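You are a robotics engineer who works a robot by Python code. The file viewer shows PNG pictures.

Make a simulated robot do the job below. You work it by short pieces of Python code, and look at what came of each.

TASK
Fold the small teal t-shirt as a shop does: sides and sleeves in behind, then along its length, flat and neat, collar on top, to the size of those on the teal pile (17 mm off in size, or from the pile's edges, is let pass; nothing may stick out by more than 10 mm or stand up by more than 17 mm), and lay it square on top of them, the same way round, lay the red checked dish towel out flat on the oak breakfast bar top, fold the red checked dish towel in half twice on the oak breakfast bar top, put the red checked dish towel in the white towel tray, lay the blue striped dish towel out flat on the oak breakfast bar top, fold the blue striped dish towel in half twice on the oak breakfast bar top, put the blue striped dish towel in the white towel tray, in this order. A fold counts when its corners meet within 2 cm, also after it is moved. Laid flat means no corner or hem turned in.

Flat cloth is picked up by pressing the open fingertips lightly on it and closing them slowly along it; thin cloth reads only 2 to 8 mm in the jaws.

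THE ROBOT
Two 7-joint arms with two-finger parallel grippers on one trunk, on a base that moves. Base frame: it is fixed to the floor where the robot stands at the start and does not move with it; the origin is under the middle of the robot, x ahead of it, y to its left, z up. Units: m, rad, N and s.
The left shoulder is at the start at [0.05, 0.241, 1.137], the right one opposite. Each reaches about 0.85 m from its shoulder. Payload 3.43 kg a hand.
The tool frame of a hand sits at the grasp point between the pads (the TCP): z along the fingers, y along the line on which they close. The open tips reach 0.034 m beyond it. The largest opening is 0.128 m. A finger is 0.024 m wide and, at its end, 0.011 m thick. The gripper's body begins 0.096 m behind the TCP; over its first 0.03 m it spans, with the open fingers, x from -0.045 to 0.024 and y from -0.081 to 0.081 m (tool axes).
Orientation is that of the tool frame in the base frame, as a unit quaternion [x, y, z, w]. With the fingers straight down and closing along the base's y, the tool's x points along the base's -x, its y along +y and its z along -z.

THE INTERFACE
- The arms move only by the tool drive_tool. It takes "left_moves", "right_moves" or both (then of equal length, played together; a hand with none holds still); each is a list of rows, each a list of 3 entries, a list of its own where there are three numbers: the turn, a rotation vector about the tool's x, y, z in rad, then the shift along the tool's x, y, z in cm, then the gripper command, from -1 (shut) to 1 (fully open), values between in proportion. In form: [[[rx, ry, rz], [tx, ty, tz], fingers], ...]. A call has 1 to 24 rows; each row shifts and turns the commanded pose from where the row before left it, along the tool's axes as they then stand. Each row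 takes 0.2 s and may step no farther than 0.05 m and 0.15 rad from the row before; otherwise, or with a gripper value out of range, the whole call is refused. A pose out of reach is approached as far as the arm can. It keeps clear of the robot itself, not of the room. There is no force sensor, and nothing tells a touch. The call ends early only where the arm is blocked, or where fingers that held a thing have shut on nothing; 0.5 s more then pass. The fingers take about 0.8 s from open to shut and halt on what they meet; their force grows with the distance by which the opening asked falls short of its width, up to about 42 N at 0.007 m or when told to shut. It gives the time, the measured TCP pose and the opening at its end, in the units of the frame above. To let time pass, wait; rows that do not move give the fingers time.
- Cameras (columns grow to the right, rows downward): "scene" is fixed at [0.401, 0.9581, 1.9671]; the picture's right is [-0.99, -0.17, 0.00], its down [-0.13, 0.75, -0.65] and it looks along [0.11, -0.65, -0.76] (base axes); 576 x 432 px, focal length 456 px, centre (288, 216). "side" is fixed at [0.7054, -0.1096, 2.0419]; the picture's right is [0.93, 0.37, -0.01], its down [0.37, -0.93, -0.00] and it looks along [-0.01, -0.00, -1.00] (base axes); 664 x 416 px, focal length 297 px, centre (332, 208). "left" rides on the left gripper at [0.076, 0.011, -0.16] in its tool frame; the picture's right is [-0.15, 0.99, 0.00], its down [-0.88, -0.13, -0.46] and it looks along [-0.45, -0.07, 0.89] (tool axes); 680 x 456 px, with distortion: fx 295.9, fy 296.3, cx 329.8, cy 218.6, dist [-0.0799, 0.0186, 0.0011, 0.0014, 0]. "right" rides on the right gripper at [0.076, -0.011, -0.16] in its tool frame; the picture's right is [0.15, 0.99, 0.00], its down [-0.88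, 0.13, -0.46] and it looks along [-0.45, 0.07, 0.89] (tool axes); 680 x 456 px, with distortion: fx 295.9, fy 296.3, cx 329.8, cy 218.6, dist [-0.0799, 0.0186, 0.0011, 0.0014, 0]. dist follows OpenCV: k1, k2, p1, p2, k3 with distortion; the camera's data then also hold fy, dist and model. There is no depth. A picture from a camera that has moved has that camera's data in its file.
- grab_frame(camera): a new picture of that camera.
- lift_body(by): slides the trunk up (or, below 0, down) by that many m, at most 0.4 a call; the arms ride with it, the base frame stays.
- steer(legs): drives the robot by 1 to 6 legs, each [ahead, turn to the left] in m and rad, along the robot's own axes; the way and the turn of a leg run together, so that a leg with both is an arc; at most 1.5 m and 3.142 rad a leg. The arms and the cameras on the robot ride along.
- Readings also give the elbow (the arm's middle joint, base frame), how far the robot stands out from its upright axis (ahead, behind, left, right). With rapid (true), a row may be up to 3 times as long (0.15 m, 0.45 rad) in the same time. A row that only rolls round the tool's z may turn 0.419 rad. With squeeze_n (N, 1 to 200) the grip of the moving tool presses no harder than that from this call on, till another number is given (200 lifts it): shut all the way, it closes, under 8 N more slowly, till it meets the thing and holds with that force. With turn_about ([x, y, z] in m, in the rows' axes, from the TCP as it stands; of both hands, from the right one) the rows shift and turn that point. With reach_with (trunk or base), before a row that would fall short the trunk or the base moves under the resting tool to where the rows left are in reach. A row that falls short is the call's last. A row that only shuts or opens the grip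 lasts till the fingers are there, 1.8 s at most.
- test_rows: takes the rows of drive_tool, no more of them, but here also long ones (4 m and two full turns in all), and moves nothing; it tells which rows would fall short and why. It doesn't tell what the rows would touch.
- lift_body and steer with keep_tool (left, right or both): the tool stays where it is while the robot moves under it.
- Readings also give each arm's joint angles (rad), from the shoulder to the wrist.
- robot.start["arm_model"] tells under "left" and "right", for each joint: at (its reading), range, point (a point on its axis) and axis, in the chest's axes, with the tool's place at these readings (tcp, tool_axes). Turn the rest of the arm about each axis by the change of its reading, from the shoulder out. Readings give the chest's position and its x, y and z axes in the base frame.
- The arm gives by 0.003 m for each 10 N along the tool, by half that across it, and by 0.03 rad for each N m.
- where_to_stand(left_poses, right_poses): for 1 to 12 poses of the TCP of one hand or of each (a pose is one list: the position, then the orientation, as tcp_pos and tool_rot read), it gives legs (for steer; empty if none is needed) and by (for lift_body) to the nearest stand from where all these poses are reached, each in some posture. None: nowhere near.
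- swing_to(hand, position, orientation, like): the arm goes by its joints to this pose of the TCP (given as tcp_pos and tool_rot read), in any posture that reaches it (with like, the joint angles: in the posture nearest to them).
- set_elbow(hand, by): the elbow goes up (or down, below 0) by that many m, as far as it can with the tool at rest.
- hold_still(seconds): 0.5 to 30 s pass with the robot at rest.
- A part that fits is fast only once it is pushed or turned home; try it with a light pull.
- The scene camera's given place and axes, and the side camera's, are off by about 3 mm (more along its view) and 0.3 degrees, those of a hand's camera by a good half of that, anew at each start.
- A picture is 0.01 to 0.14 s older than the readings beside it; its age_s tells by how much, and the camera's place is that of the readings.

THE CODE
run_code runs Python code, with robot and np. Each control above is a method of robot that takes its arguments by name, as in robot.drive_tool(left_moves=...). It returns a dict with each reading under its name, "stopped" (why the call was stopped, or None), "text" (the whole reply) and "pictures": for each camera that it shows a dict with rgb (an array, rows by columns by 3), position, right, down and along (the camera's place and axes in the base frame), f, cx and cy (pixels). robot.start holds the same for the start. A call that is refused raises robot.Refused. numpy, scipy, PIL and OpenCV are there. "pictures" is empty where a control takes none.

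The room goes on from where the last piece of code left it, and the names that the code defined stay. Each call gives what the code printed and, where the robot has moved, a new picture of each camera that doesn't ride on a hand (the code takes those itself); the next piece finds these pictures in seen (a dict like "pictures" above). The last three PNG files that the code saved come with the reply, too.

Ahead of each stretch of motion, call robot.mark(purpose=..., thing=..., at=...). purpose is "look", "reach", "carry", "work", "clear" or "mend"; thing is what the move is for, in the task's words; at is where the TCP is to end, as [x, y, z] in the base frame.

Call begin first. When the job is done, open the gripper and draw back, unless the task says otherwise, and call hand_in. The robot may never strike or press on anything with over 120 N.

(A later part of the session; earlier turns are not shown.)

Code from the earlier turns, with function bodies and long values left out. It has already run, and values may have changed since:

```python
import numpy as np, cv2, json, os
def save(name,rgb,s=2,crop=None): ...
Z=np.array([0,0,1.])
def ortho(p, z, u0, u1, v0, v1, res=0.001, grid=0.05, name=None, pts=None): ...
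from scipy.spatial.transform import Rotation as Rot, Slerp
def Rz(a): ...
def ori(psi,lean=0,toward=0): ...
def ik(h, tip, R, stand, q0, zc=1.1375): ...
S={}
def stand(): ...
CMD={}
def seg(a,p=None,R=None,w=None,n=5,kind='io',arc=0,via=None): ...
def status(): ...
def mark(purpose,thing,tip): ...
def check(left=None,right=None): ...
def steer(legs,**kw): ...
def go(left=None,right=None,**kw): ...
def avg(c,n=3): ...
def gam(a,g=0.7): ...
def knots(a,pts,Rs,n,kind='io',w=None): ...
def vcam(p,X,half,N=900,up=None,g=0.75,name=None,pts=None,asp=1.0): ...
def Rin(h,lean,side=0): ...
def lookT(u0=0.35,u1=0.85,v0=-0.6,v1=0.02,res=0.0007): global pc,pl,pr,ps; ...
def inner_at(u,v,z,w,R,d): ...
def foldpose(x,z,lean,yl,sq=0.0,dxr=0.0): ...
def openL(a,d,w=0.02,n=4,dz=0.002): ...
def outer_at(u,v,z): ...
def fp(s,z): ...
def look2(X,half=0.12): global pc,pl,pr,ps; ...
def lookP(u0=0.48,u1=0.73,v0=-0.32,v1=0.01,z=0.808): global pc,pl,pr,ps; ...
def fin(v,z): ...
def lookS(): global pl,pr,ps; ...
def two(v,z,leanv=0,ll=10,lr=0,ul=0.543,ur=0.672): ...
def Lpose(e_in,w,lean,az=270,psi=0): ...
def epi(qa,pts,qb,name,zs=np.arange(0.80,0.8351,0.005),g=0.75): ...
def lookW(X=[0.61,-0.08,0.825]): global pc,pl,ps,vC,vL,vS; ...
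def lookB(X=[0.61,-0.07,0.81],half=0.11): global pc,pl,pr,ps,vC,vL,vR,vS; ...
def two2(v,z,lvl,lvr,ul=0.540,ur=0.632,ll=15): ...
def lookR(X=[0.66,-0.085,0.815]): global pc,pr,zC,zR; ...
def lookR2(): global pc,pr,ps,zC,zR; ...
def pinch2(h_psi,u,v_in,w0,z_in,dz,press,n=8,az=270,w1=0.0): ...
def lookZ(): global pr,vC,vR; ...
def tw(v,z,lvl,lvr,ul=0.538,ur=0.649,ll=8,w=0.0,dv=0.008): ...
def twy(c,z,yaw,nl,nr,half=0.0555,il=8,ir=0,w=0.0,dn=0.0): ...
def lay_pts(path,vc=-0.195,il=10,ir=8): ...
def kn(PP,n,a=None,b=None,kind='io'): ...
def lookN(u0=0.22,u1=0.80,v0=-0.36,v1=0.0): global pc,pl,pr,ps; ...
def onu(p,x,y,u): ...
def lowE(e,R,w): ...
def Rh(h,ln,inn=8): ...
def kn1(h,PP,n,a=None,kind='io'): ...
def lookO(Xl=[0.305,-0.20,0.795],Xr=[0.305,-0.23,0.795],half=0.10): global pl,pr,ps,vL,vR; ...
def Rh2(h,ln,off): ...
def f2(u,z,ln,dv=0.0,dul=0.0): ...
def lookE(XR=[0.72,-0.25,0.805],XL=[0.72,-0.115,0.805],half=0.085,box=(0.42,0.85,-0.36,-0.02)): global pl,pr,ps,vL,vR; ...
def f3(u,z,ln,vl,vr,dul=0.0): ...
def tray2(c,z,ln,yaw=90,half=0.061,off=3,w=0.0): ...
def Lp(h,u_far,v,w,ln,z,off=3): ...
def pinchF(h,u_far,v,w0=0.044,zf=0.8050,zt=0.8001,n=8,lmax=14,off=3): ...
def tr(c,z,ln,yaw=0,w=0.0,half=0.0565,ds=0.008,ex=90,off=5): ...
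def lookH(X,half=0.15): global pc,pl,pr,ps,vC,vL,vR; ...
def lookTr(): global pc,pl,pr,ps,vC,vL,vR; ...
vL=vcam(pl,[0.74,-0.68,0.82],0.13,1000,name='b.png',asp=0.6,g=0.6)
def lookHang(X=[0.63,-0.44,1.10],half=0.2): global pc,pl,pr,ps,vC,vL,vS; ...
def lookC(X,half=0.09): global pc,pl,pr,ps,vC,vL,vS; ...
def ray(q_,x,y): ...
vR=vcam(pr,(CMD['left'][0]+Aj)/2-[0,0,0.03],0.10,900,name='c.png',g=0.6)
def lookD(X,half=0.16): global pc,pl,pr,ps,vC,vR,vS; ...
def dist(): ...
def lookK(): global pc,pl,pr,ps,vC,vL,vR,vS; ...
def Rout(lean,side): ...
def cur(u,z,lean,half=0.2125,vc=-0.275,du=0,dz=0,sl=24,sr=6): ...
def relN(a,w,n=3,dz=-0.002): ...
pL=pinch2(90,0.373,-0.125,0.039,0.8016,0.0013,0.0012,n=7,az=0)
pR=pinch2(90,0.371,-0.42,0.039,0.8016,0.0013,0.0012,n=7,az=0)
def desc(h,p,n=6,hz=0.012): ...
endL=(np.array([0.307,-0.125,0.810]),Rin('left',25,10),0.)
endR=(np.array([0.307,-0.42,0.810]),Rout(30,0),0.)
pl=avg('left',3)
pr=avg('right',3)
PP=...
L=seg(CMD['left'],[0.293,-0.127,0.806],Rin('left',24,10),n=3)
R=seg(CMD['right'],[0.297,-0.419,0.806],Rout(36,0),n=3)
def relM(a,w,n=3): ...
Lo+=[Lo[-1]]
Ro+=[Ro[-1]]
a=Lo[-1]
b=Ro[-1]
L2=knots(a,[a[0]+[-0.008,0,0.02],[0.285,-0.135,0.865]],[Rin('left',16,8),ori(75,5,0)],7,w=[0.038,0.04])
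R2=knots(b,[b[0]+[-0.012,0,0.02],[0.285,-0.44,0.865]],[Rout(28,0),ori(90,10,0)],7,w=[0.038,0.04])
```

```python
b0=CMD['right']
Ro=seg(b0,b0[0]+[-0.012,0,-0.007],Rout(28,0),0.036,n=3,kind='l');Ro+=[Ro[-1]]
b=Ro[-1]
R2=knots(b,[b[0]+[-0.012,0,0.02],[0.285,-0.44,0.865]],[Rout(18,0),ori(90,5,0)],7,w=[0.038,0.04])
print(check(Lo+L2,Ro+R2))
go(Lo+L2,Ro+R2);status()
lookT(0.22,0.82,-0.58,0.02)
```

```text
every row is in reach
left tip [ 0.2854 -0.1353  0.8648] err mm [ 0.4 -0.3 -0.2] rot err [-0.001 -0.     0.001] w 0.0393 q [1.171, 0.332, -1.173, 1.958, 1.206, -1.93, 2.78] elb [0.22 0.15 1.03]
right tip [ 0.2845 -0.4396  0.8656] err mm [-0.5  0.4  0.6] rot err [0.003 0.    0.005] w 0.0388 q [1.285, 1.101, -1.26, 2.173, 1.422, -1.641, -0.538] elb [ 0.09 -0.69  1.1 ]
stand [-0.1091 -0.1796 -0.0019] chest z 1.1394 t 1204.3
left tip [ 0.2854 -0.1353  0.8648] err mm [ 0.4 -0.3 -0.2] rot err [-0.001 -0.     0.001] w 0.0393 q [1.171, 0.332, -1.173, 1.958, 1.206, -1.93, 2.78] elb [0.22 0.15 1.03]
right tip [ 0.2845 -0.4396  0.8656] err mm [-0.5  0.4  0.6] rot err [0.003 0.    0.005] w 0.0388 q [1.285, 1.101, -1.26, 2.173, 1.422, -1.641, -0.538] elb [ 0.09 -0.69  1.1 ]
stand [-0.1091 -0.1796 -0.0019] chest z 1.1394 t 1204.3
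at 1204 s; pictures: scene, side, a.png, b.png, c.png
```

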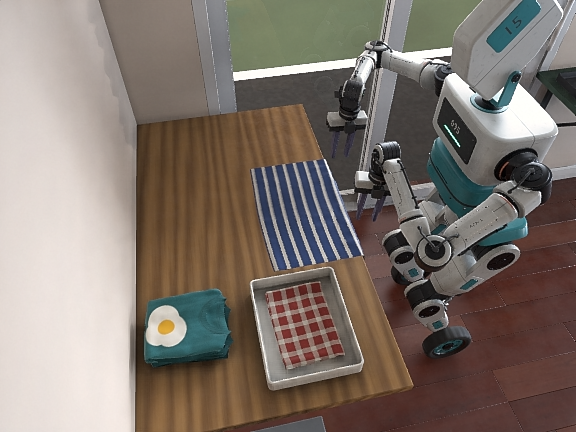

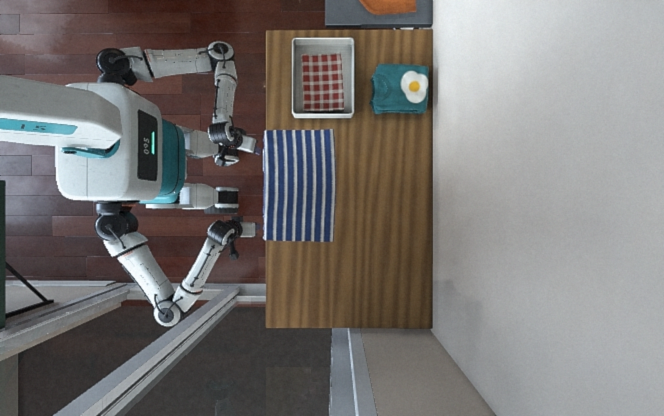

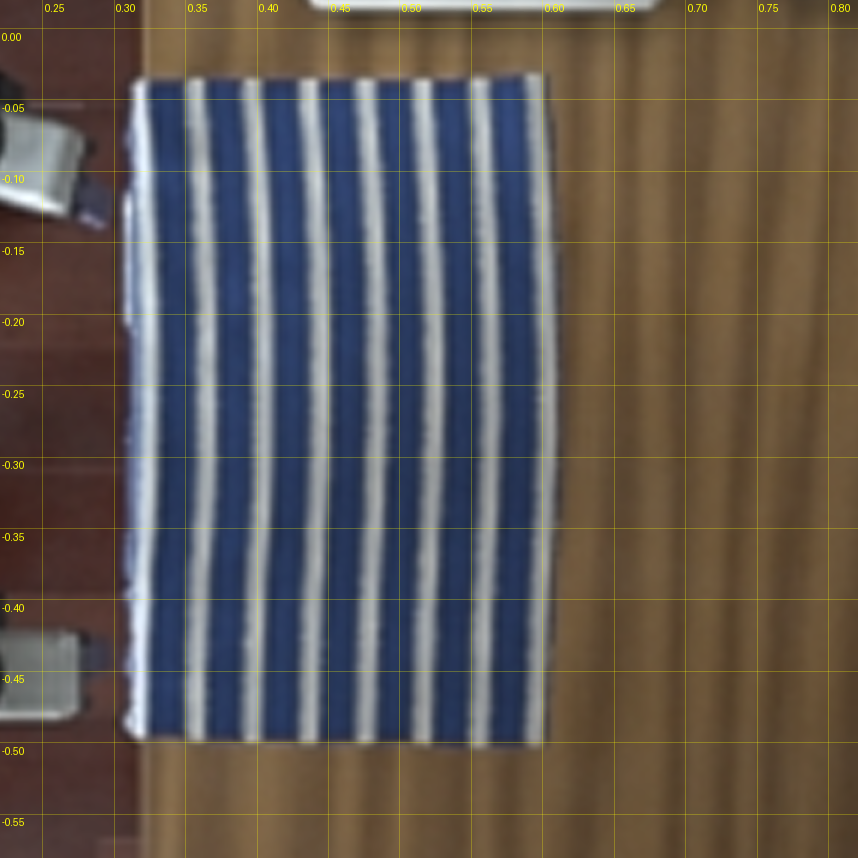

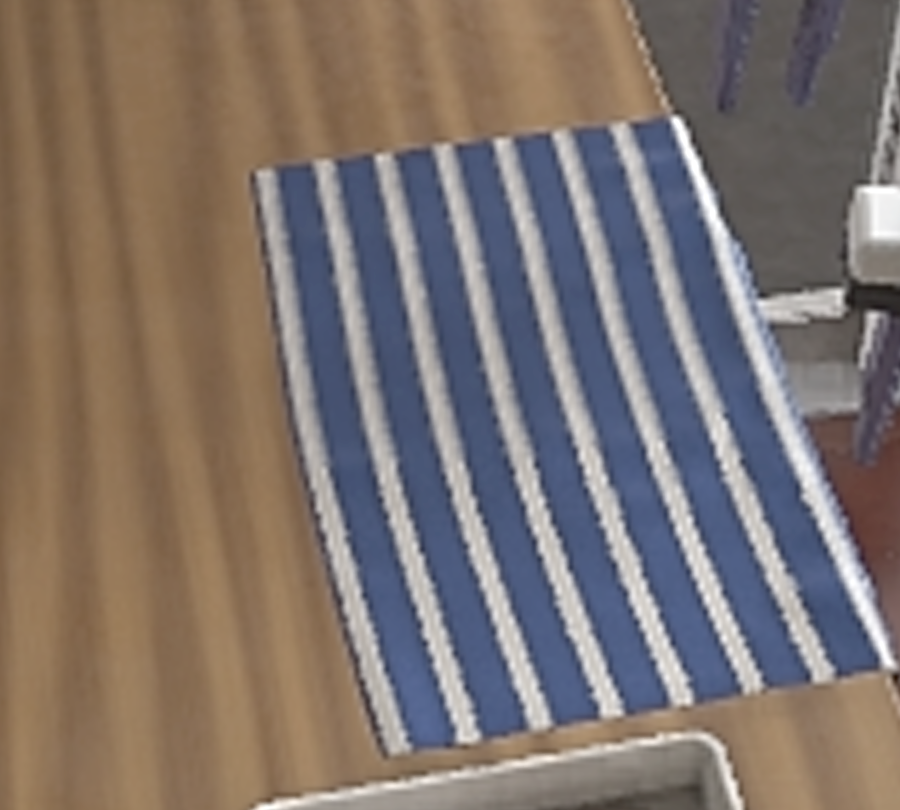

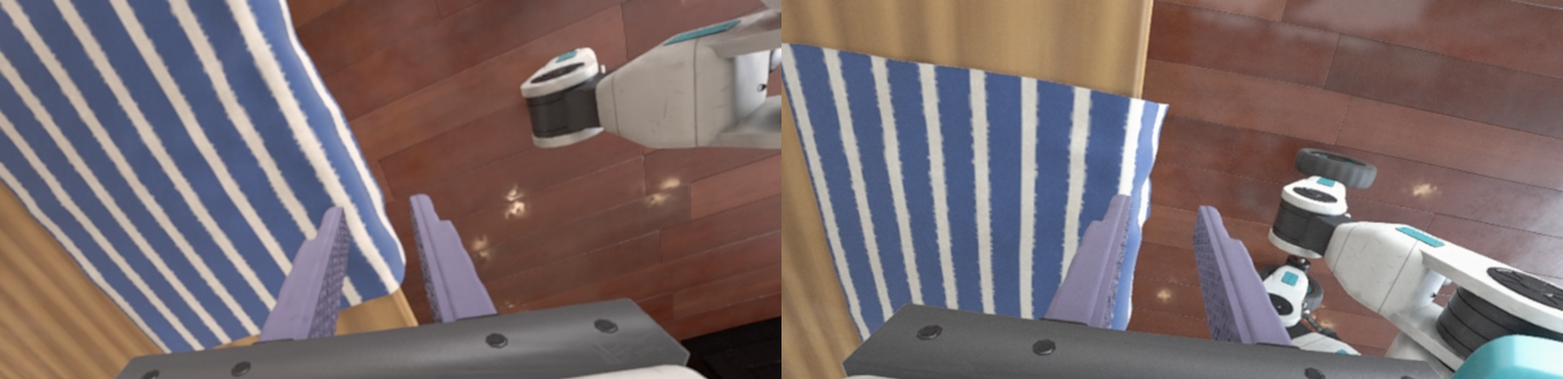

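```python
def Lpath(u,vs=-0.49,ve=-0.069):
    return [([u,vs,0.801],0),([u,-0.40,0.885],0),([u,-0.275,0.975],0),([u,-0.17,0.90],-5),([u,ve,0.813],-9)]
def evalp(h,u,psi,sts,q0):
    q=np.array(q0,float)
    P=Lpath(u)
    seq=[(P[0],sts[0]),(P[1],sts[0]),(P[2],sts[0]),(P[2],sts[1]),(P[3],sts[1]),(P[4],sts[1])]
    for (tip,ln),st in seq:
        q,e,el=ik(h,tip,ori(psi,ln,90),st,q)
        print('  ',h,psi,np.round(tip,3),st,q.round(2),round(e,3),el.round(2))
for sts in [((0.06,-0.21,-0.62),(0.06,-0.21,0.1))]:
    evalp('left',0.585,0,sts,[1.8,0.3,-1.6,1.0,1.6,-1.5,1.0])
    evalp('right',0.335,0,sts,[1.3,1.0,-1.3,2.0,1.4,-1.6,-2.0])
    evalp('right',0.335,180,sts,[1.3,1.0,-1.3,2.0,1.4,-1.6,1.0])
```

```text
   left 0 [ 0.585 -0.49   0.801] (0.06, -0.21, -0.62) [ 1.5   0.14 -1.69  0.89  1.6  -1.43  1.37] 0.0 [ 0.51 -0.2   1.11]
   left 0 [ 0.585 -0.4    0.885] (0.06, -0.21, -0.62) [ 1.66  0.49 -1.65  1.38  1.65 -1.55  1.5 ] 0.0 [ 0.54 -0.1   1.16]
   left 0 [ 0.585 -0.275  0.975] (0.06, -0.21, -0.62) [ 1.83  0.87 -1.57  1.72  1.76 -1.74  1.49] 0.0 [0.54 0.02 1.19]
   left 0 [ 0.585 -0.275  0.975] (0.06, -0.21, 0.1) [ 1.79 -0.37 -1.56  0.56  1.74 -1.71  0.84] 0.0 [ 0.37 -0.07  1.2 ]
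   left 0 [ 0.585 -0.17   0.9  ] (0.06, -0.21, 0.1) [ 1.65  0.12 -1.59  1.16  1.7  -1.52  0.94] 0.0 [0.39 0.08 1.16]
   left 0 [ 0.585 -0.069  0.813] (0.06, -0.21, 0.1) [ 1.49  0.43 -1.64  1.32  1.64 -1.35  0.78] 0.0 [0.36 0.17 1.11]
   right 0 [ 0.335 -0.49   0.801] (0.06, -0.21, -0.62) [ 0.96  0.38 -1.11  1.91  1.08 -1.93  0.69] 0.0 [ 0.1  -0.66  0.98]
   right 0 [ 0.335 -0.4    0.885] (0.06, -0.21, -0.62) [ 1.22  0.16 -1.19  1.95  1.34 -1.99  1.05] 0.0 [ 0.18 -0.63  1.04]
   right 0 [ 0.335 -0.275  0.975] (0.06, -0.21, -0.62) [ 1.5  -0.22 -1.18  1.75  1.57 -1.99  1.34] 0.0 [ 0.25 -0.54  1.12]
   right 0 [ 0.335 -0.275  0.975] (0.06, -0.21, 0.1) [ 1.47  0.43 -1.05  2.31  1.84 -1.99  2.  ] 0.0 [ 0.43 -0.53  1.12]
   right 0 [ 0.335 -0.17   0.9  ] (0.06, -0.21, 0.1) [ 1.42  0.08 -1.35  2.01  1.56 -1.9   2.02] 0.0 [ 0.44 -0.42  1.09]
   right 0 [ 0.335 -0.069  0.813] (0.06, -0.21, 0.1) [ 1.33 -0.26 -1.57  1.53  1.38 -1.78  1.89] 0.0 [ 0.41 -0.32  1.07]
   right 180 [ 0.335 -0.49   0.801] (0.06, -0.21, -0.62) [ 0.07 -0.38 -0.37  2.08 -0.43 -1.99  2.67] 0.035 [ 0.06 -0.36  0.85]
   right 180 [ 0.335 -0.4    0.885] (0.06, -0.21, -0.62) [-0.07 -0.38 -0.75  2.3  -0.53 -1.99  2.88] 0.058 [ 0.03 -0.33  0.85]
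   right 180 [ 0.335 -0.275  0.975] (0.06, -0.21, -0.62) [-0.22 -0.38 -1.21  2.44 -0.69 -1.99  2.98] 0.097 [-0.01 -0.3   0.86]
   right 180 [ 0.335 -0.275  0.975] (0.06, -0.21, 0.1) [-0.35 -0.38 -1.16  2.49 -1.42 -1.99  2.98] 0.092 [ 0.03 -0.32  0.87]
   right 180 [ 0.335 -0.17   0.9  ] (0.06, -0.21, 0.1) [-0.36 -0.38 -1.01  2.49 -0.97 -1.99  2.98] 0.084 [ 0.03 -0.32  0.87]
   right 180 [ 0.335 -0.069  0.813] (0.06, -0.21, 0.1) [-0.31 -0.38 -0.85  2.27 -0.62 -1.9   2.98] 0.102 [ 0.05 -0.32  0.86]
at 1204 s; pictures: none, as the robot has not moved
```

```python
for sts in [((0.04,-0.21,-0.62),(0.04,-0.21,-0.05))]:
    evalp('left',0.585,0,sts,[1.8,0.3,-1.6,1.0,1.6,-1.5,1.0])
    evalp('right',0.335,180,sts,[1.0,0.4,-1.1,1.9,1.1,-1.9,-2.4])
print(S['text'] if 'text' in S else S.keys())
```

```text
left 0 [ 0.585 -0.49   0.801] (0.04, -0.21, -0.62) [ 1.49  0.11 -1.68  0.77  1.6  -1.43  1.28] 0.0 [ 0.48 -0.21  1.11]
   left 0 [ 0.585 -0.4    0.885] (0.04, -0.21, -0.62) [ 1.65  0.48 -1.64  1.3   1.65 -1.55  1.43] 0.0 [ 0.52 -0.11  1.16]
   left 0 [ 0.585 -0.275  0.975] (0.04, -0.21, -0.62) [ 1.82  0.86 -1.57  1.64  1.75 -1.74  1.42] 0.0 [0.52 0.01 1.19]
   left 0 [ 0.585 -0.275  0.975] (0.04, -0.21, -0.05) [ 1.78 -0.12 -1.56  0.77  1.73 -1.71  0.95] 0.0 [ 0.4  -0.04  1.2 ]
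   left 0 [ 0.585 -0.17   0.9  ] (0.04, -0.21, -0.05) [ 1.64  0.33 -1.58  1.27  1.68 -1.53  0.99] 0.0 [0.4  0.09 1.16]
   left 0 [ 0.585 -0.069  0.813] (0.04, -0.21, -0.05) [ 1.49  0.63 -1.62  1.42  1.63 -1.34  0.82] 0.0 [0.37 0.18 1.11]
   right 180 [ 0.335 -0.49   0.801] (0.04, -0.21, -0.62) [ 1.01  0.34 -1.14  1.83  1.09 -1.89 -2.47] 0.0 [ 0.1  -0.66  0.99]
   right 180 [ 0.335 -0.4    0.885] (0.04, -0.21, -0.62) [ 1.22  0.12 -1.18  1.86  1.31 -1.99 -2.15] 0.0 [ 0.17 -0.62  1.04]
   right 180 [ 0.335 -0.275  0.975] (0.04, -0.21, -0.62) [ 1.5  -0.24 -1.18  1.67  1.54 -1.99 -1.87] 0.0 [ 0.24 -0.53  1.12]
   right 180 [ 0.335 -0.275  0.975] (0.04, -0.21, -0.05) [ 1.48  0.31 -1.1   2.13  1.74 -1.99 -1.36] 0.0 [ 0.37 -0.55  1.12]
   right 180 [ 0.335 -0.17   0.9  ] (0.04, -0.21, -0.05) [ 1.44 -0.05 -1.37  1.84  1.52 -1.89 -1.32] 0.0 [ 0.39 -0.43  1.1 ]
   right 180 [ 0.335 -0.069  0.813] (0.04, -0.21, -0.05) [ 1.33 -0.38 -1.57  1.38  1.36 -1.75 -1.43] 0.003 [ 0.36 -0.33  1.07]
dict_keys(['stopped', 't', 'left_tcp_pos', 'left_tool_rot', 'left_gripper_width', 'left_joint angles', 'left_elbow', 'right_tcp_pos', 'right_tool_rot', 'right_gripper_width', 'right_joint angles', 'right_elbow', 'trunk travel left (down, up)', 'robot x, y, heading', 'stands out', 'chest position', 'chest axes', 'arm_model', "left joints allow a turn about the tool's z of", "right joints allow a turn about the tool's z of", 'right hand out of reach, approached as far as the arm can', 'stopped in leg 1', 'stopped in row 1 (right hand)', 'stopped in row 5 (right hand)', 'stopped in row 8 (right hand)'])
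at 1204 s; pictures: none, as the robot has not moved
```

```python
mark('reach','blue striped dish towel',[0.585,-0.49,0.80])
st1=(0.04,-0.21,-0.62)
def tobody(p,Rm,stA,stB):
    B=Rz(stB[2]-stA[2]);q=B@(np.array(p,float)-[stA[0],stA[1],0])+[stB[0],stB[1],0]
    return q,B@Rm
s0=stand()
a=tobody([0.585,-0.49,0.865],ori(0,0,90),st1,s0);b=tobody([0.325,-0.49,0.865],ori(180,0,90),st1,s0)
L=seg(CMD['left'],a[0],a[1],0.04,n=14,arc=0.01);R=seg(CMD['right'],b[0],b[1],0.04,n=14)
print(check(L,R))
go(L,R)
steer([[0.055,0],[0.10,-0.618]]);status()
pl=avg('left',3);pr=avg('right',3)
ortho(pl,0.802,0.50,0.66,-0.56,-0.42,res=0.0003,grid=0.02,name='a.png')
ortho(pr,0.802,0.26,0.42,-0.56,-0.42,res=0.0003,grid=0.02,name='b.png')
save('c.png',np.hstack([gam(pl['rgb'],0.8),gam(pr['rgb'],0.8)])[:330],1.15)
```

```text
every row is in reach
left tip [ 0.4976 -0.0923  0.8645] err mm [ 0.3 -0.2 -0.5] rot err [-0.002 -0.    -0.002] w 0.0393 q [1.447, 0.124, -1.292, 0.829, 1.304, -1.677, 1.292] elb [0.25 0.08 1.11]
right tip [ 0.2854 -0.2424  0.8651] err mm [0.  0.3 0.1] rot err [0.    0.    0.001] w 0.0388 q [1.405, 0.436, -1.403, 1.904, 1.459, -1.71, -2.316] elb [ 0.23 -0.53  1.1 ]
stand [-0.1091 -0.1796 -0.0019] chest z 1.14 t 1209.3
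left tip [ 0.5823 -0.4914  0.8644] err mm [0. 0. 0.] rot err [0. 0. 0.] w 0.0393 q [1.445, 0.126, -1.29, 0.834, 1.3, -1.679, 1.295] elb [ 0.48 -0.21  1.11]
right tip [ 0.3226 -0.4898  0.865 ] err mm [0. 0. 0.] rot err [0. 0. 0.] w 0.0388 q [1.403, 0.44, -1.401, 1.906, 1.459, -1.71, -2.314] elb [ 0.1  -0.69  1.1 ]
stand [ 0.0411 -0.2116 -0.6239] chest z 1.14 t 1212.1
at 1212 s; pictures: scene, side, a.png, b.png, c.png
```

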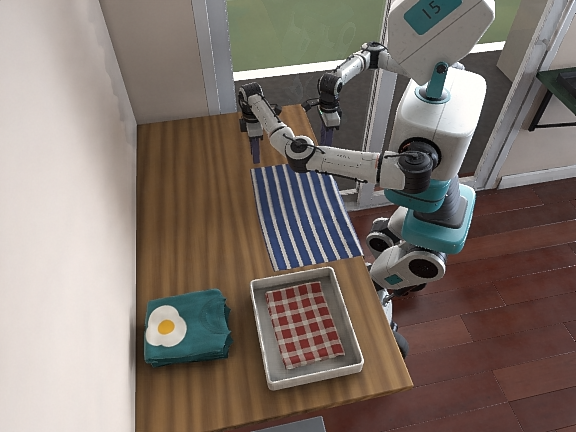

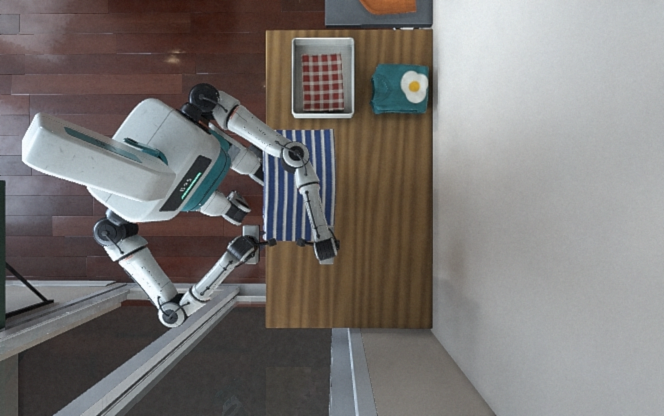

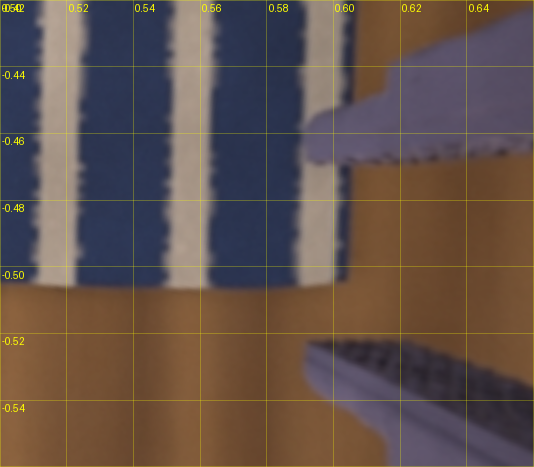

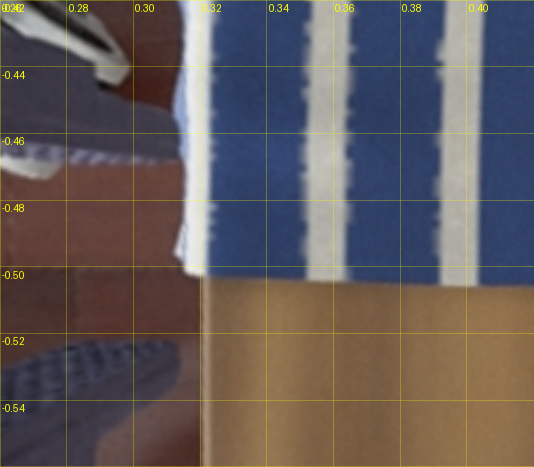

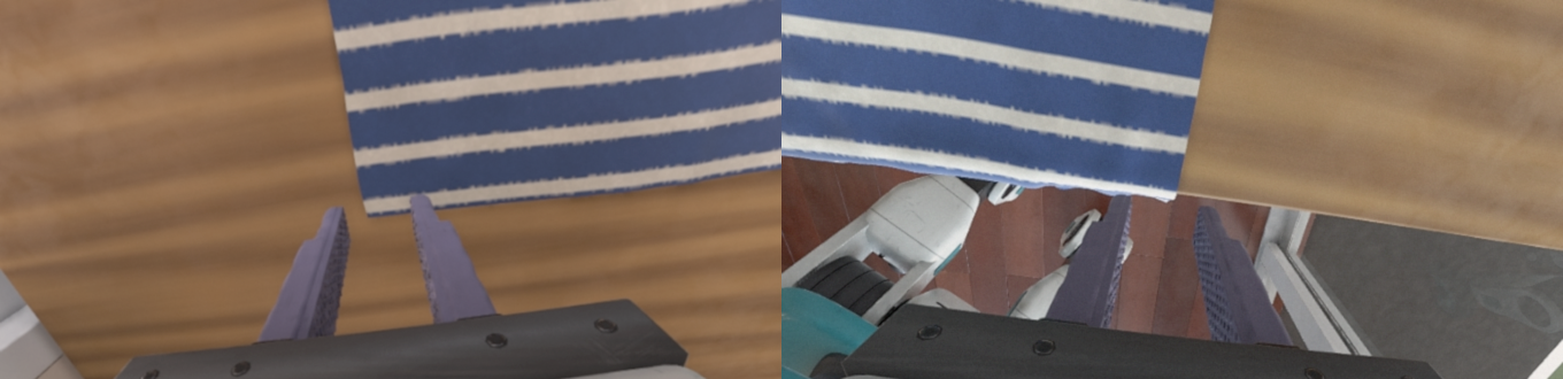

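```python
pL=pinch2(0,0.588,-0.479,0.037,0.8016,0.0013,0.0010,n=7,az=90)
pR=pinch2(180,0.337,-0.476,0.037,0.8016,0.0013,0.0008,n=7,az=90)
L=desc('left',pL[0])+pL+[pL[-1]];R=desc('right',pR[0])+pR+[pR[-1]]
print(check(L,R))
go(L,R);status()
pl=avg('left',3);pr=avg('right',3)
vcam(pl,[0.57,-0.48,0.81],0.07,800,name='a.png',asp=0.6);vcam(pr,[0.35,-0.48,0.81],0.07,800,name='b.png',asp=0.6)
save('c.png',np.hstack([gam(pl['rgb'],0.8),gam(pr['rgb'],0.8)])[:330],1.15)
```

```text
every row is in reach
left tip [ 0.5874 -0.4819  0.8014] err mm [-0.6 -0.9  1.5] rot err [-0.006 -0.001 -0.   ] w 0.0023 q [1.37, 0.035, -1.326, 0.644, 1.234, -1.625, 1.215] elb [ 0.46 -0.23  1.08]
right tip [ 0.3374 -0.479   0.8026] err mm [ 0.4 -1.   2.5] rot err [-0.004 -0.002 -0.004] w 0.0063 q [1.278, 0.429, -1.449, 1.81, 1.374, -1.574, -2.407] elb [ 0.1  -0.69  1.06]
stand [ 0.0413 -0.2118 -0.6259] chest z 1.14 t 1215.2
left tip [ 0.5874 -0.4819  0.8014] err mm [-0.6 -0.9  1.5] rot err [-0.006 -0.001 -0.   ] w 0.0023 q [1.37, 0.035, -1.326, 0.644, 1.234, -1.625, 1.215] elb [ 0.46 -0.23  1.08]
right tip [ 0.3374 -0.479   0.8026] err mm [ 0.4 -1.   2.5] rot err [-0.004 -0.002 -0.004] w 0.0063 q [1.278, 0.429, -1.449, 1.81, 1.374, -1.574, -2.407] elb [ 0.1  -0.69  1.06]
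stand [ 0.0413 -0.2118 -0.6259] chest z 1.14 t 1215.2
at 1216 s; pictures: scene, side, a.png, b.png, c.png
```

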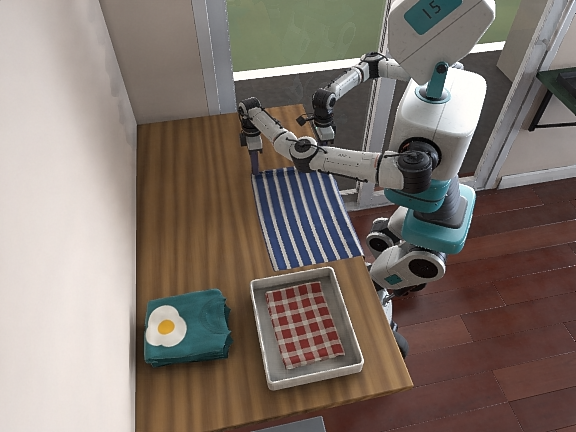

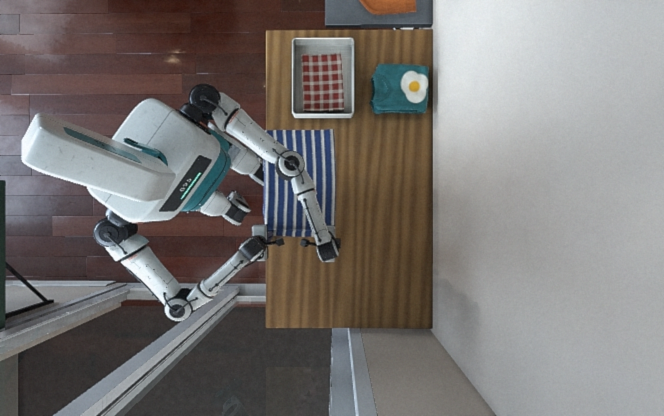

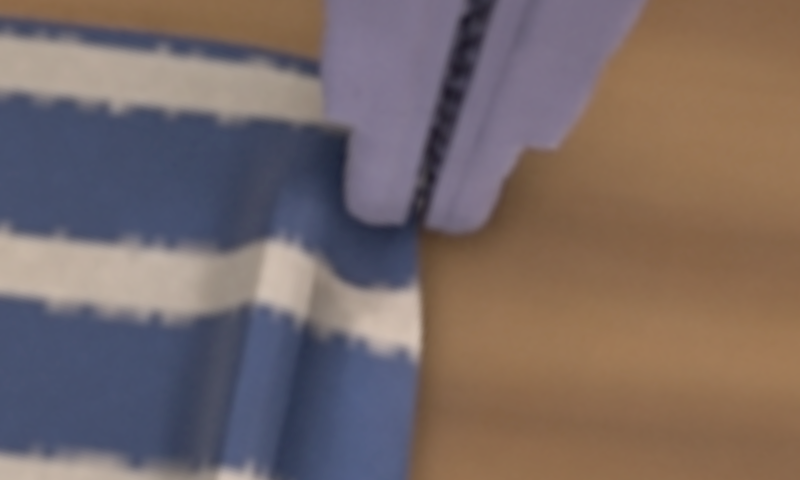

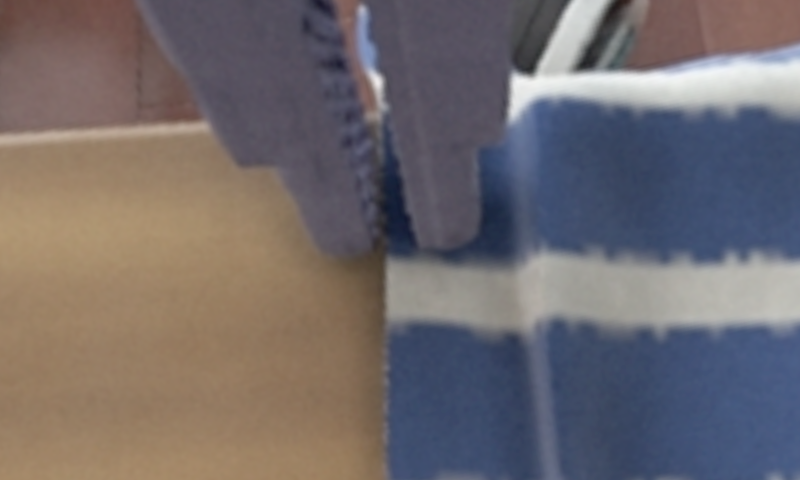

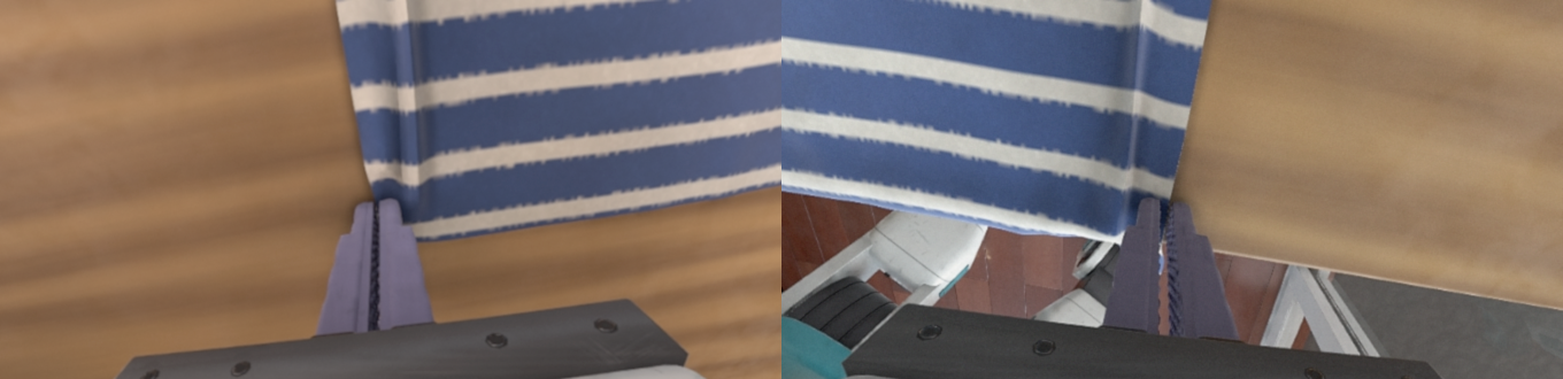

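```python
mark('mend','blue striped dish towel',[0.588,-0.497,0.81])
L=seg(CMD['left'],[0.588,-0.496,0.808],ori(0,0,90),n=5);R=seg(CMD['right'],[0.337,-0.493,0.808],ori(180,0,90),n=5)
go(L,R);status()
def lookF(XL,XR,half=0.07):
    global pl,pr,vL,vR
    pl=avg('left',3);pr=avg('right',3)
    vL=vcam(pl,XL,half,800,name='a.png',asp=0.6);vR=vcam(pr,XR,half,800,name='b.png',asp=0.6)
    save('c.png',np.hstack([gam(pl['rgb'],0.8),gam(pr['rgb'],0.8)])[:330],1.15)
lookF([0.57,-0.48,0.81],[0.35,-0.48,0.81])
```

```text
left tip [ 0.5883 -0.4955  0.8079] err mm [ 0.3  0.5 -0.1] rot err [0.003 0.004 0.001] w 0.0023 q [1.363, 0.072, -1.293, 0.709, 1.241, -1.585, 1.234] elb [ 0.47 -0.22  1.08]
right tip [ 0.3372 -0.4925  0.8094] err mm [0.2 0.5 1.4] rot err [ 0.003 -0.005 -0.001] w 0.0017 q [1.312, 0.419, -1.468, 1.826, 1.342, -1.62, -2.379] elb [ 0.11 -0.69  1.07]
stand [ 0.0413 -0.2118 -0.6259] chest z 1.14 t 1217.4
left tip [ 0.5883 -0.4955  0.8079] err mm [ 0.3  0.5 -0.1] rot err [0.003 0.004 0.001] w 0.0023 q [1.363, 0.072, -1.293, 0.709, 1.241, -1.585, 1.234] elb [ 0.47 -0.22  1.08]
right tip [ 0.3372 -0.4925  0.8094] err mm [0.2 0.5 1.4] rot err [ 0.003 -0.005 -0.001] w 0.0017 q [1.312, 0.419, -1.468, 1.826, 1.342, -1.62, -2.379] elb [ 0.11 -0.69  1.07]
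stand [ 0.0413 -0.2118 -0.6259] chest z 1.14 t 1217.4
at 1217 s; pictures: scene, side, a.png, b.png, c.png
```

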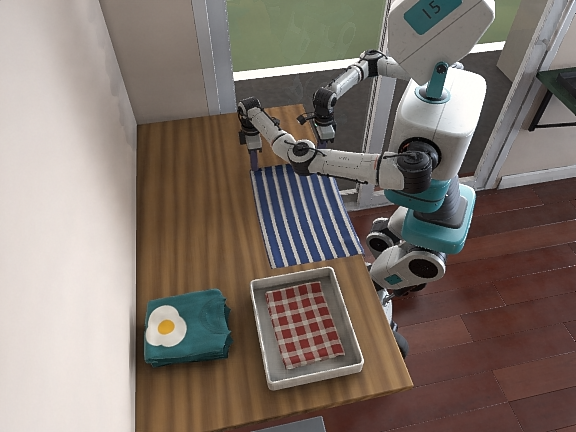

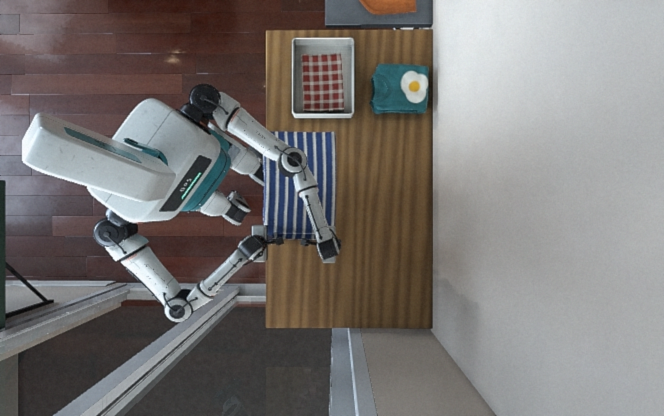

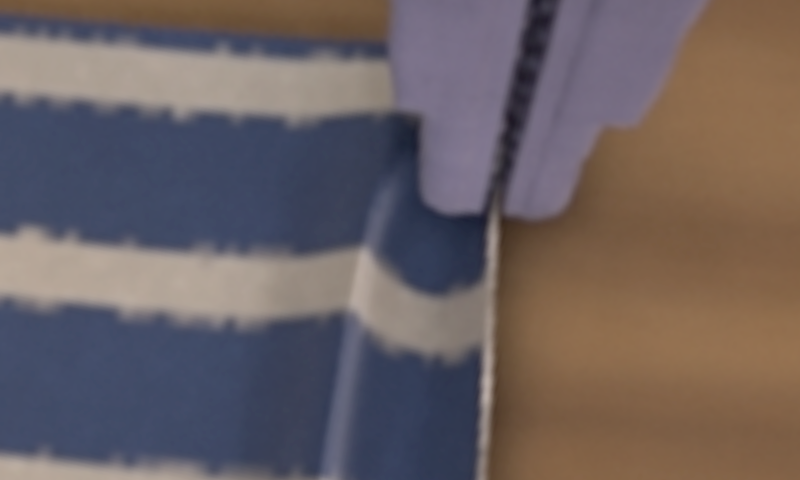

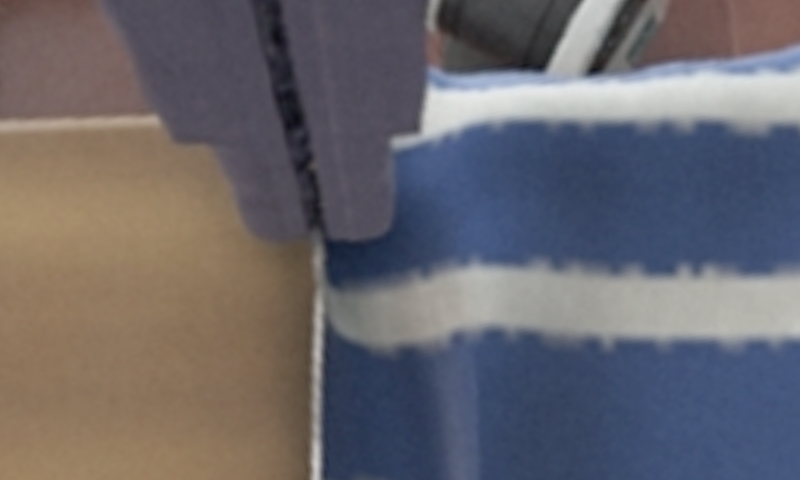

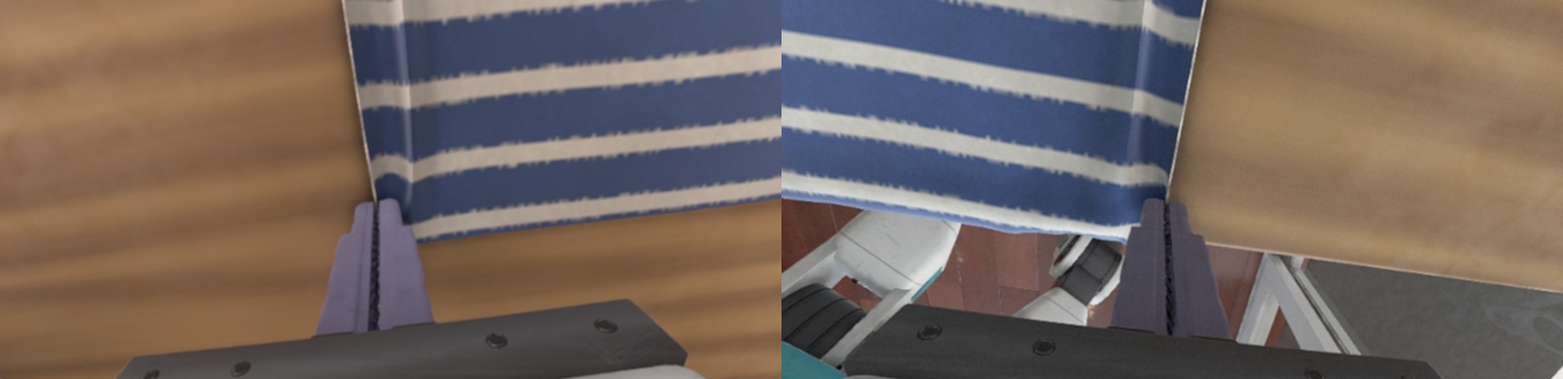

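```python
mark('work','blue striped dish towel',[0.588,-0.06,0.813])
def f1(v,z,ln=0,du=0,dvL=0,dvR=0,uL=0.588,uR=0.337,tl=0):
    RL=ori(0,ln,90);RR=ori(180,ln,90)
    if tl: RR=Rot.from_rotvec([0,-np.radians(tl),0]).as_matrix()@RR
    return [(np.array([uL+du,v+dvL,z]),RL,0.),(np.array([uR+du,v+dvR,z]),RR,0.)]
L,R=kn([f1(-0.43,0.872,0),f1(-0.35,0.945,0,tl=3),f1(-0.275,0.985,0,tl=5)],15)
print(check(L,R))
go(L,R)
lookT(0.22,0.82,-0.58,0.02)
```

```text
every row is in reach
left tip [ 0.5884 -0.274   0.9842] err mm [ 0.4  1.  -0.8] rot err [ 0.     0.002 -0.001] w 0.0023 q [1.714, 0.855, -1.408, 1.634, 1.686, -1.834, 1.428] elb [0.53 0.01 1.17]
right tip [ 0.3377 -0.2758  0.985 ] err mm [ 0.7 -0.8  0. ] rot err [ 0.004  0.003 -0.004] w 0.0017 q [1.744, -0.15, -1.33, 1.749, 1.698, -1.724, -1.84] elb [ 0.22 -0.56  1.2 ]
stand [ 0.0413 -0.2117 -0.6259] chest z 1.1401 t 1220.9
at 1221 s; pictures: scene, side, a.png, b.png, c.png
```

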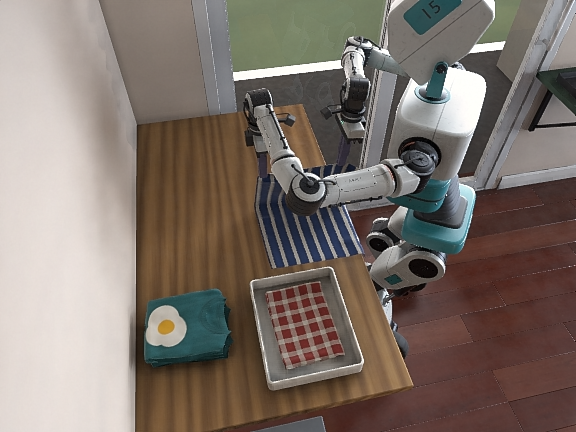

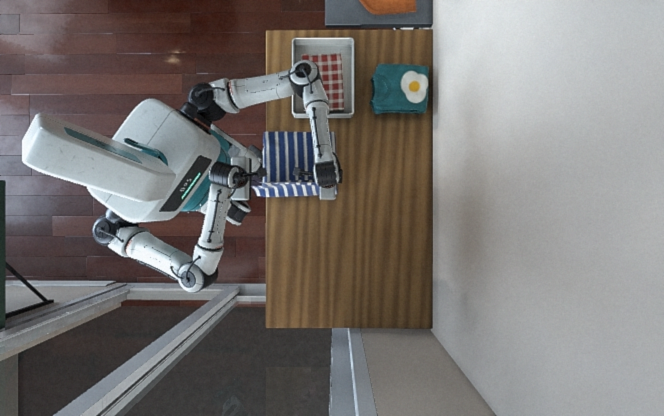

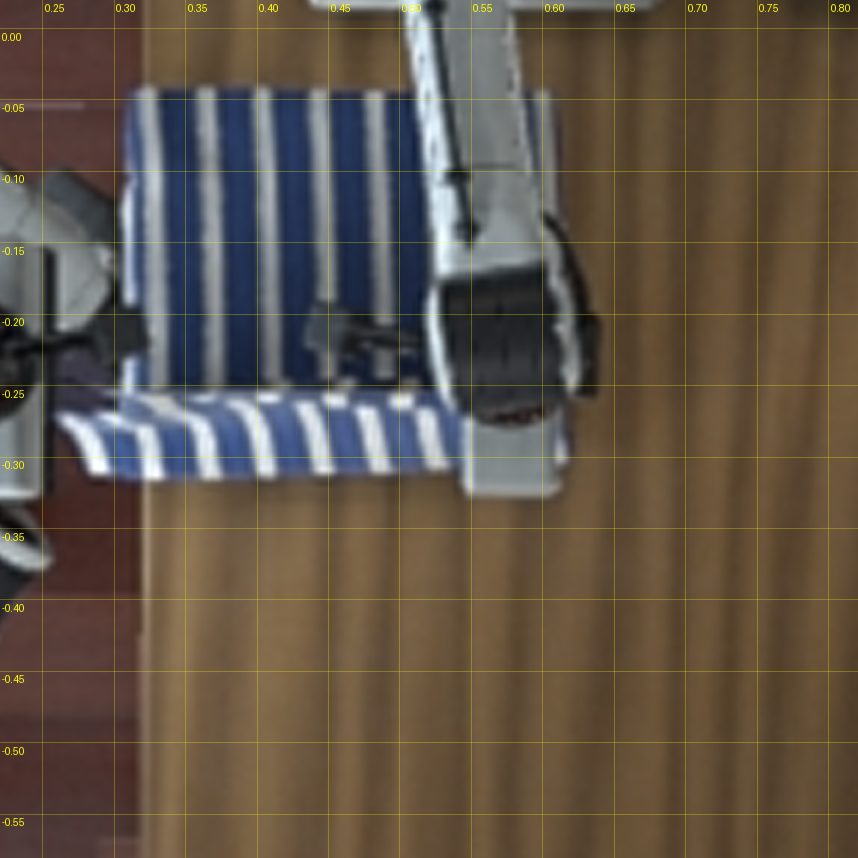

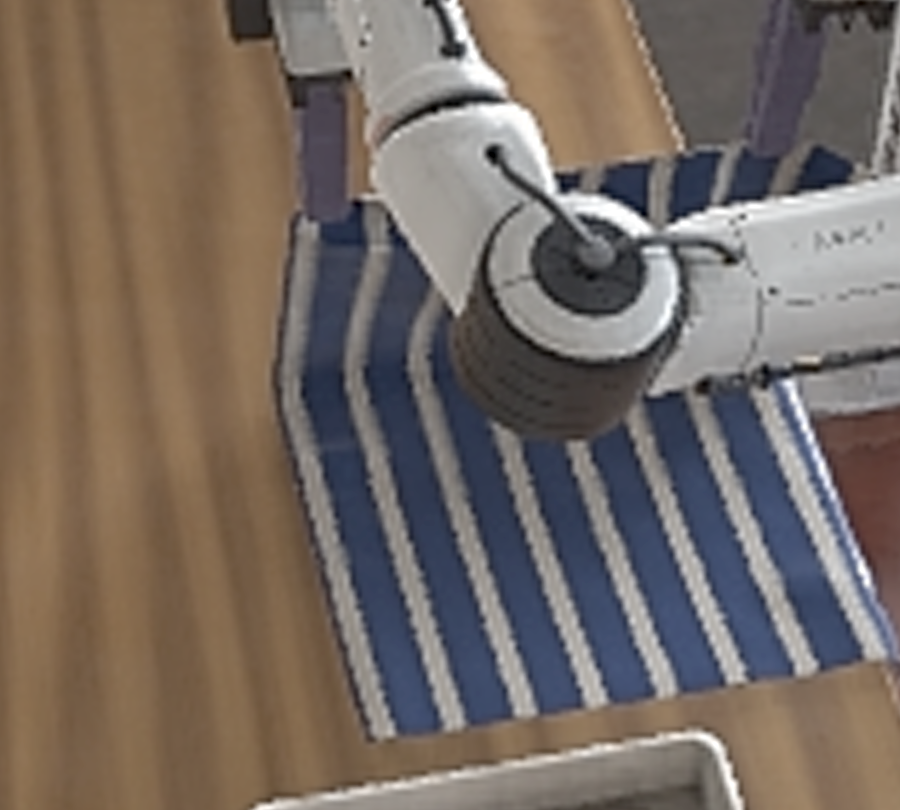

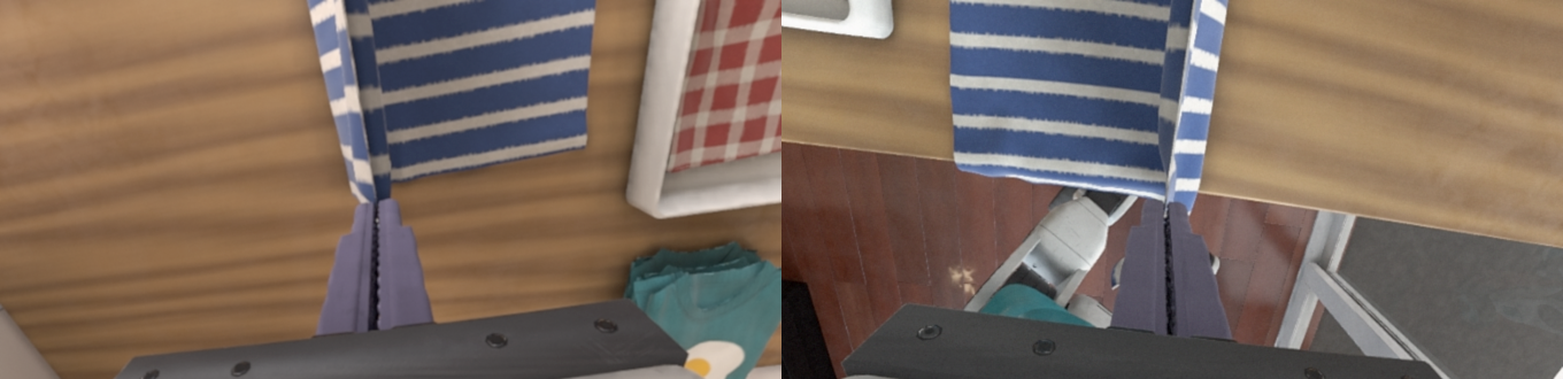

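```python
r=steer([[0.0,0.68]],keep_tool='both');status()
L,R=kn([f1(-0.19,0.915,-3,tl=3),f1(-0.125,0.862,-6,du=0.002),f1(-0.09,0.832,-8,du=0.003)],13)
print(check(L,R))
go(L,R);status()
pl=avg('left',3);pr=avg('right',3);ps=avg('side',4)
ortho(pl,0.802,0.48,0.66,-0.14,0.0,res=0.0003,grid=0.02,name='a.png')
ortho(pr,0.802,0.26,0.44,-0.14,0.0,res=0.0003,grid=0.02,name='b.png')
save('c.png',np.hstack([gam(pl['rgb'],0.8),gam(pr['rgb'],0.8)])[:330],1.15)
```

```text
left tip [ 0.5891 -0.27    0.9843] err mm [0. 0. 0.] rot err [0. 0. 0.] w 0.0023 q [1.737, -0.122, -1.424, 0.759, 1.593, -1.775, 0.953] elb [ 0.4  -0.04  1.19]
right tip [ 0.338  -0.2733  0.9846] err mm [0. 0. 0.] rot err [0. 0. 0.] w 0.0017 q [1.726, 0.379, -1.283, 2.189, 1.799, -1.778, -1.353] elb [ 0.36 -0.56  1.19]
stand [ 0.0433 -0.2114 -0.0479] chest z 1.1392 t 1226.7
every row is in reach
left tip [ 0.5909 -0.0901  0.8323] err mm [-0.1 -0.1  0.3] rot err [ 0.005 -0.     0.   ] w 0.0023 q [1.415, 0.555, -1.449, 1.379, 1.522, -1.482, 0.86] elb [0.38 0.16 1.1 ]
right tip [ 0.3402 -0.092   0.834 ] err mm [ 0.2 -2.   2. ] rot err [ 0.007  0.001 -0.002] w 0.0017 q [1.538, -0.307, -1.662, 1.487, 1.571, -1.618, -1.391] elb [ 0.37 -0.35  1.13]
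stand [ 0.0433 -0.2114 -0.0479] chest z 1.1384 t 1230.3
left tip [ 0.5909 -0.0901  0.8323] err mm [-0.1 -0.1  0.3] rot err [ 0.005 -0.     0.   ] w 0.0023 q [1.415, 0.555, -1.449, 1.379, 1.522, -1.482, 0.86] elb [0.38 0.16 1.1 ]
right tip [ 0.3402 -0.092   0.834 ] err mm [ 0.2 -2.   2. ] rot err [ 0.007  0.001 -0.002] w 0.0017 q [1.538, -0.307, -1.662, 1.487, 1.571, -1.618, -1.391] elb [ 0.37 -0.35  1.13]
stand [ 0.0433 -0.2114 -0.0479] chest z 1.1384 t 1230.3
at 1230 s; pictures: scene, side, a.png, b.png, c.png
```

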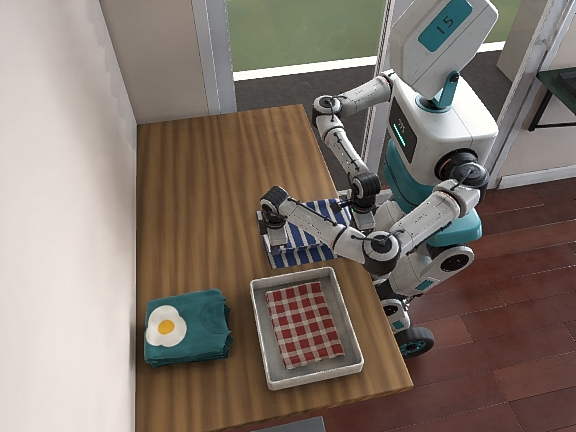

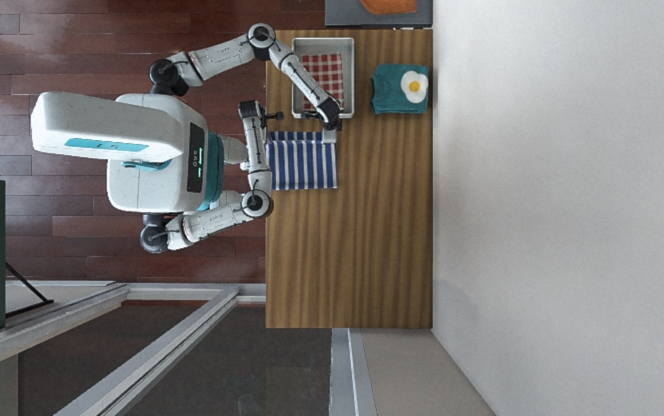

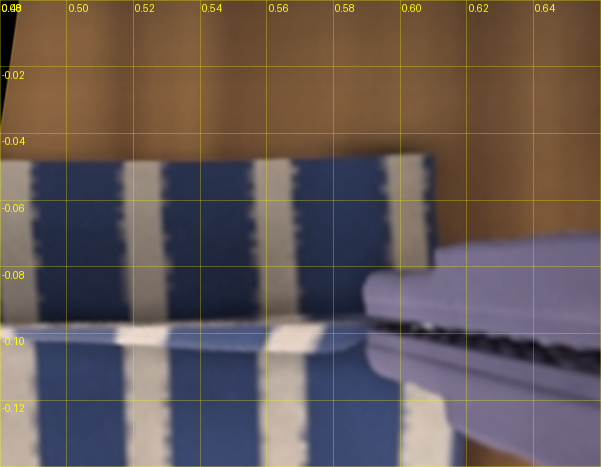

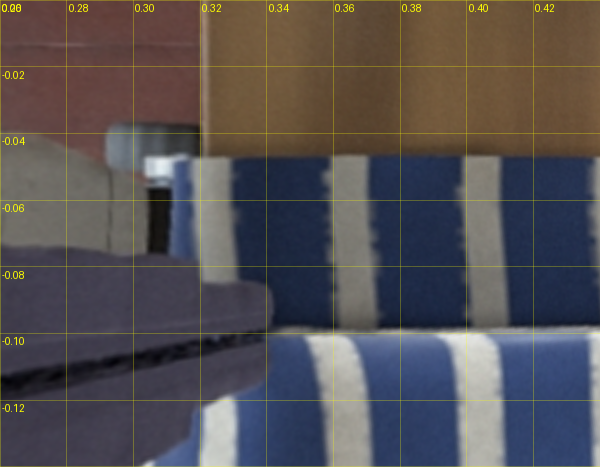

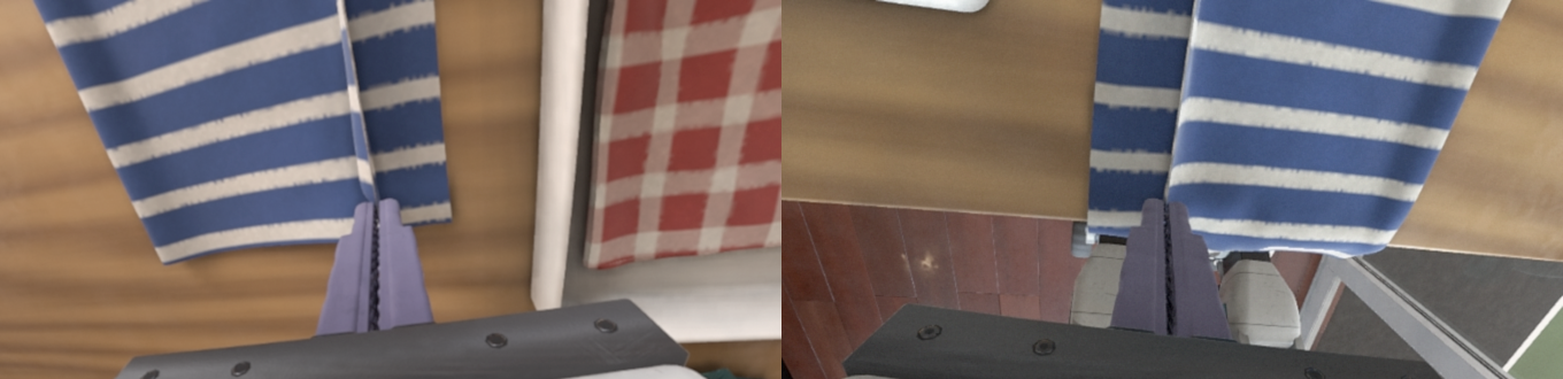

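```python
L,R=kn([f1(-0.071,0.818,-10,du=0.0035),f1(-0.059,0.810,-12,du=0.004)],6)
t=check(L,R);print(t)
if 'every row' in t:
    go(L,R);status()
    pl=avg('left',3);pr=avg('right',3);ps=avg('side',4)
    ortho(pl,0.804,0.48,0.66,-0.14,0.0,res=0.0003,grid=0.02,name='a.png')
    ortho(pr,0.804,0.26,0.44,-0.14,0.0,res=0.0003,grid=0.02,name='b.png')
    save('c.png',np.hstack([gam(pl['rgb'],0.8),gam(pr['rgb'],0.8)])[:330],1.15)
```

```text
right hand would fall short: row 1, 2, 3, 4, 5, 6 (row 1: the arm would meet the robot's body; short by 0.006 m and 0.0 rad; no clear posture reaches the last pose from here; it does with the tool turned by [0.244, 0.105, 0.0] rad about the base axes; with reach_with the robot looks for a place from which the rows are in reach)
at 1230 s; pictures: scene, side
```

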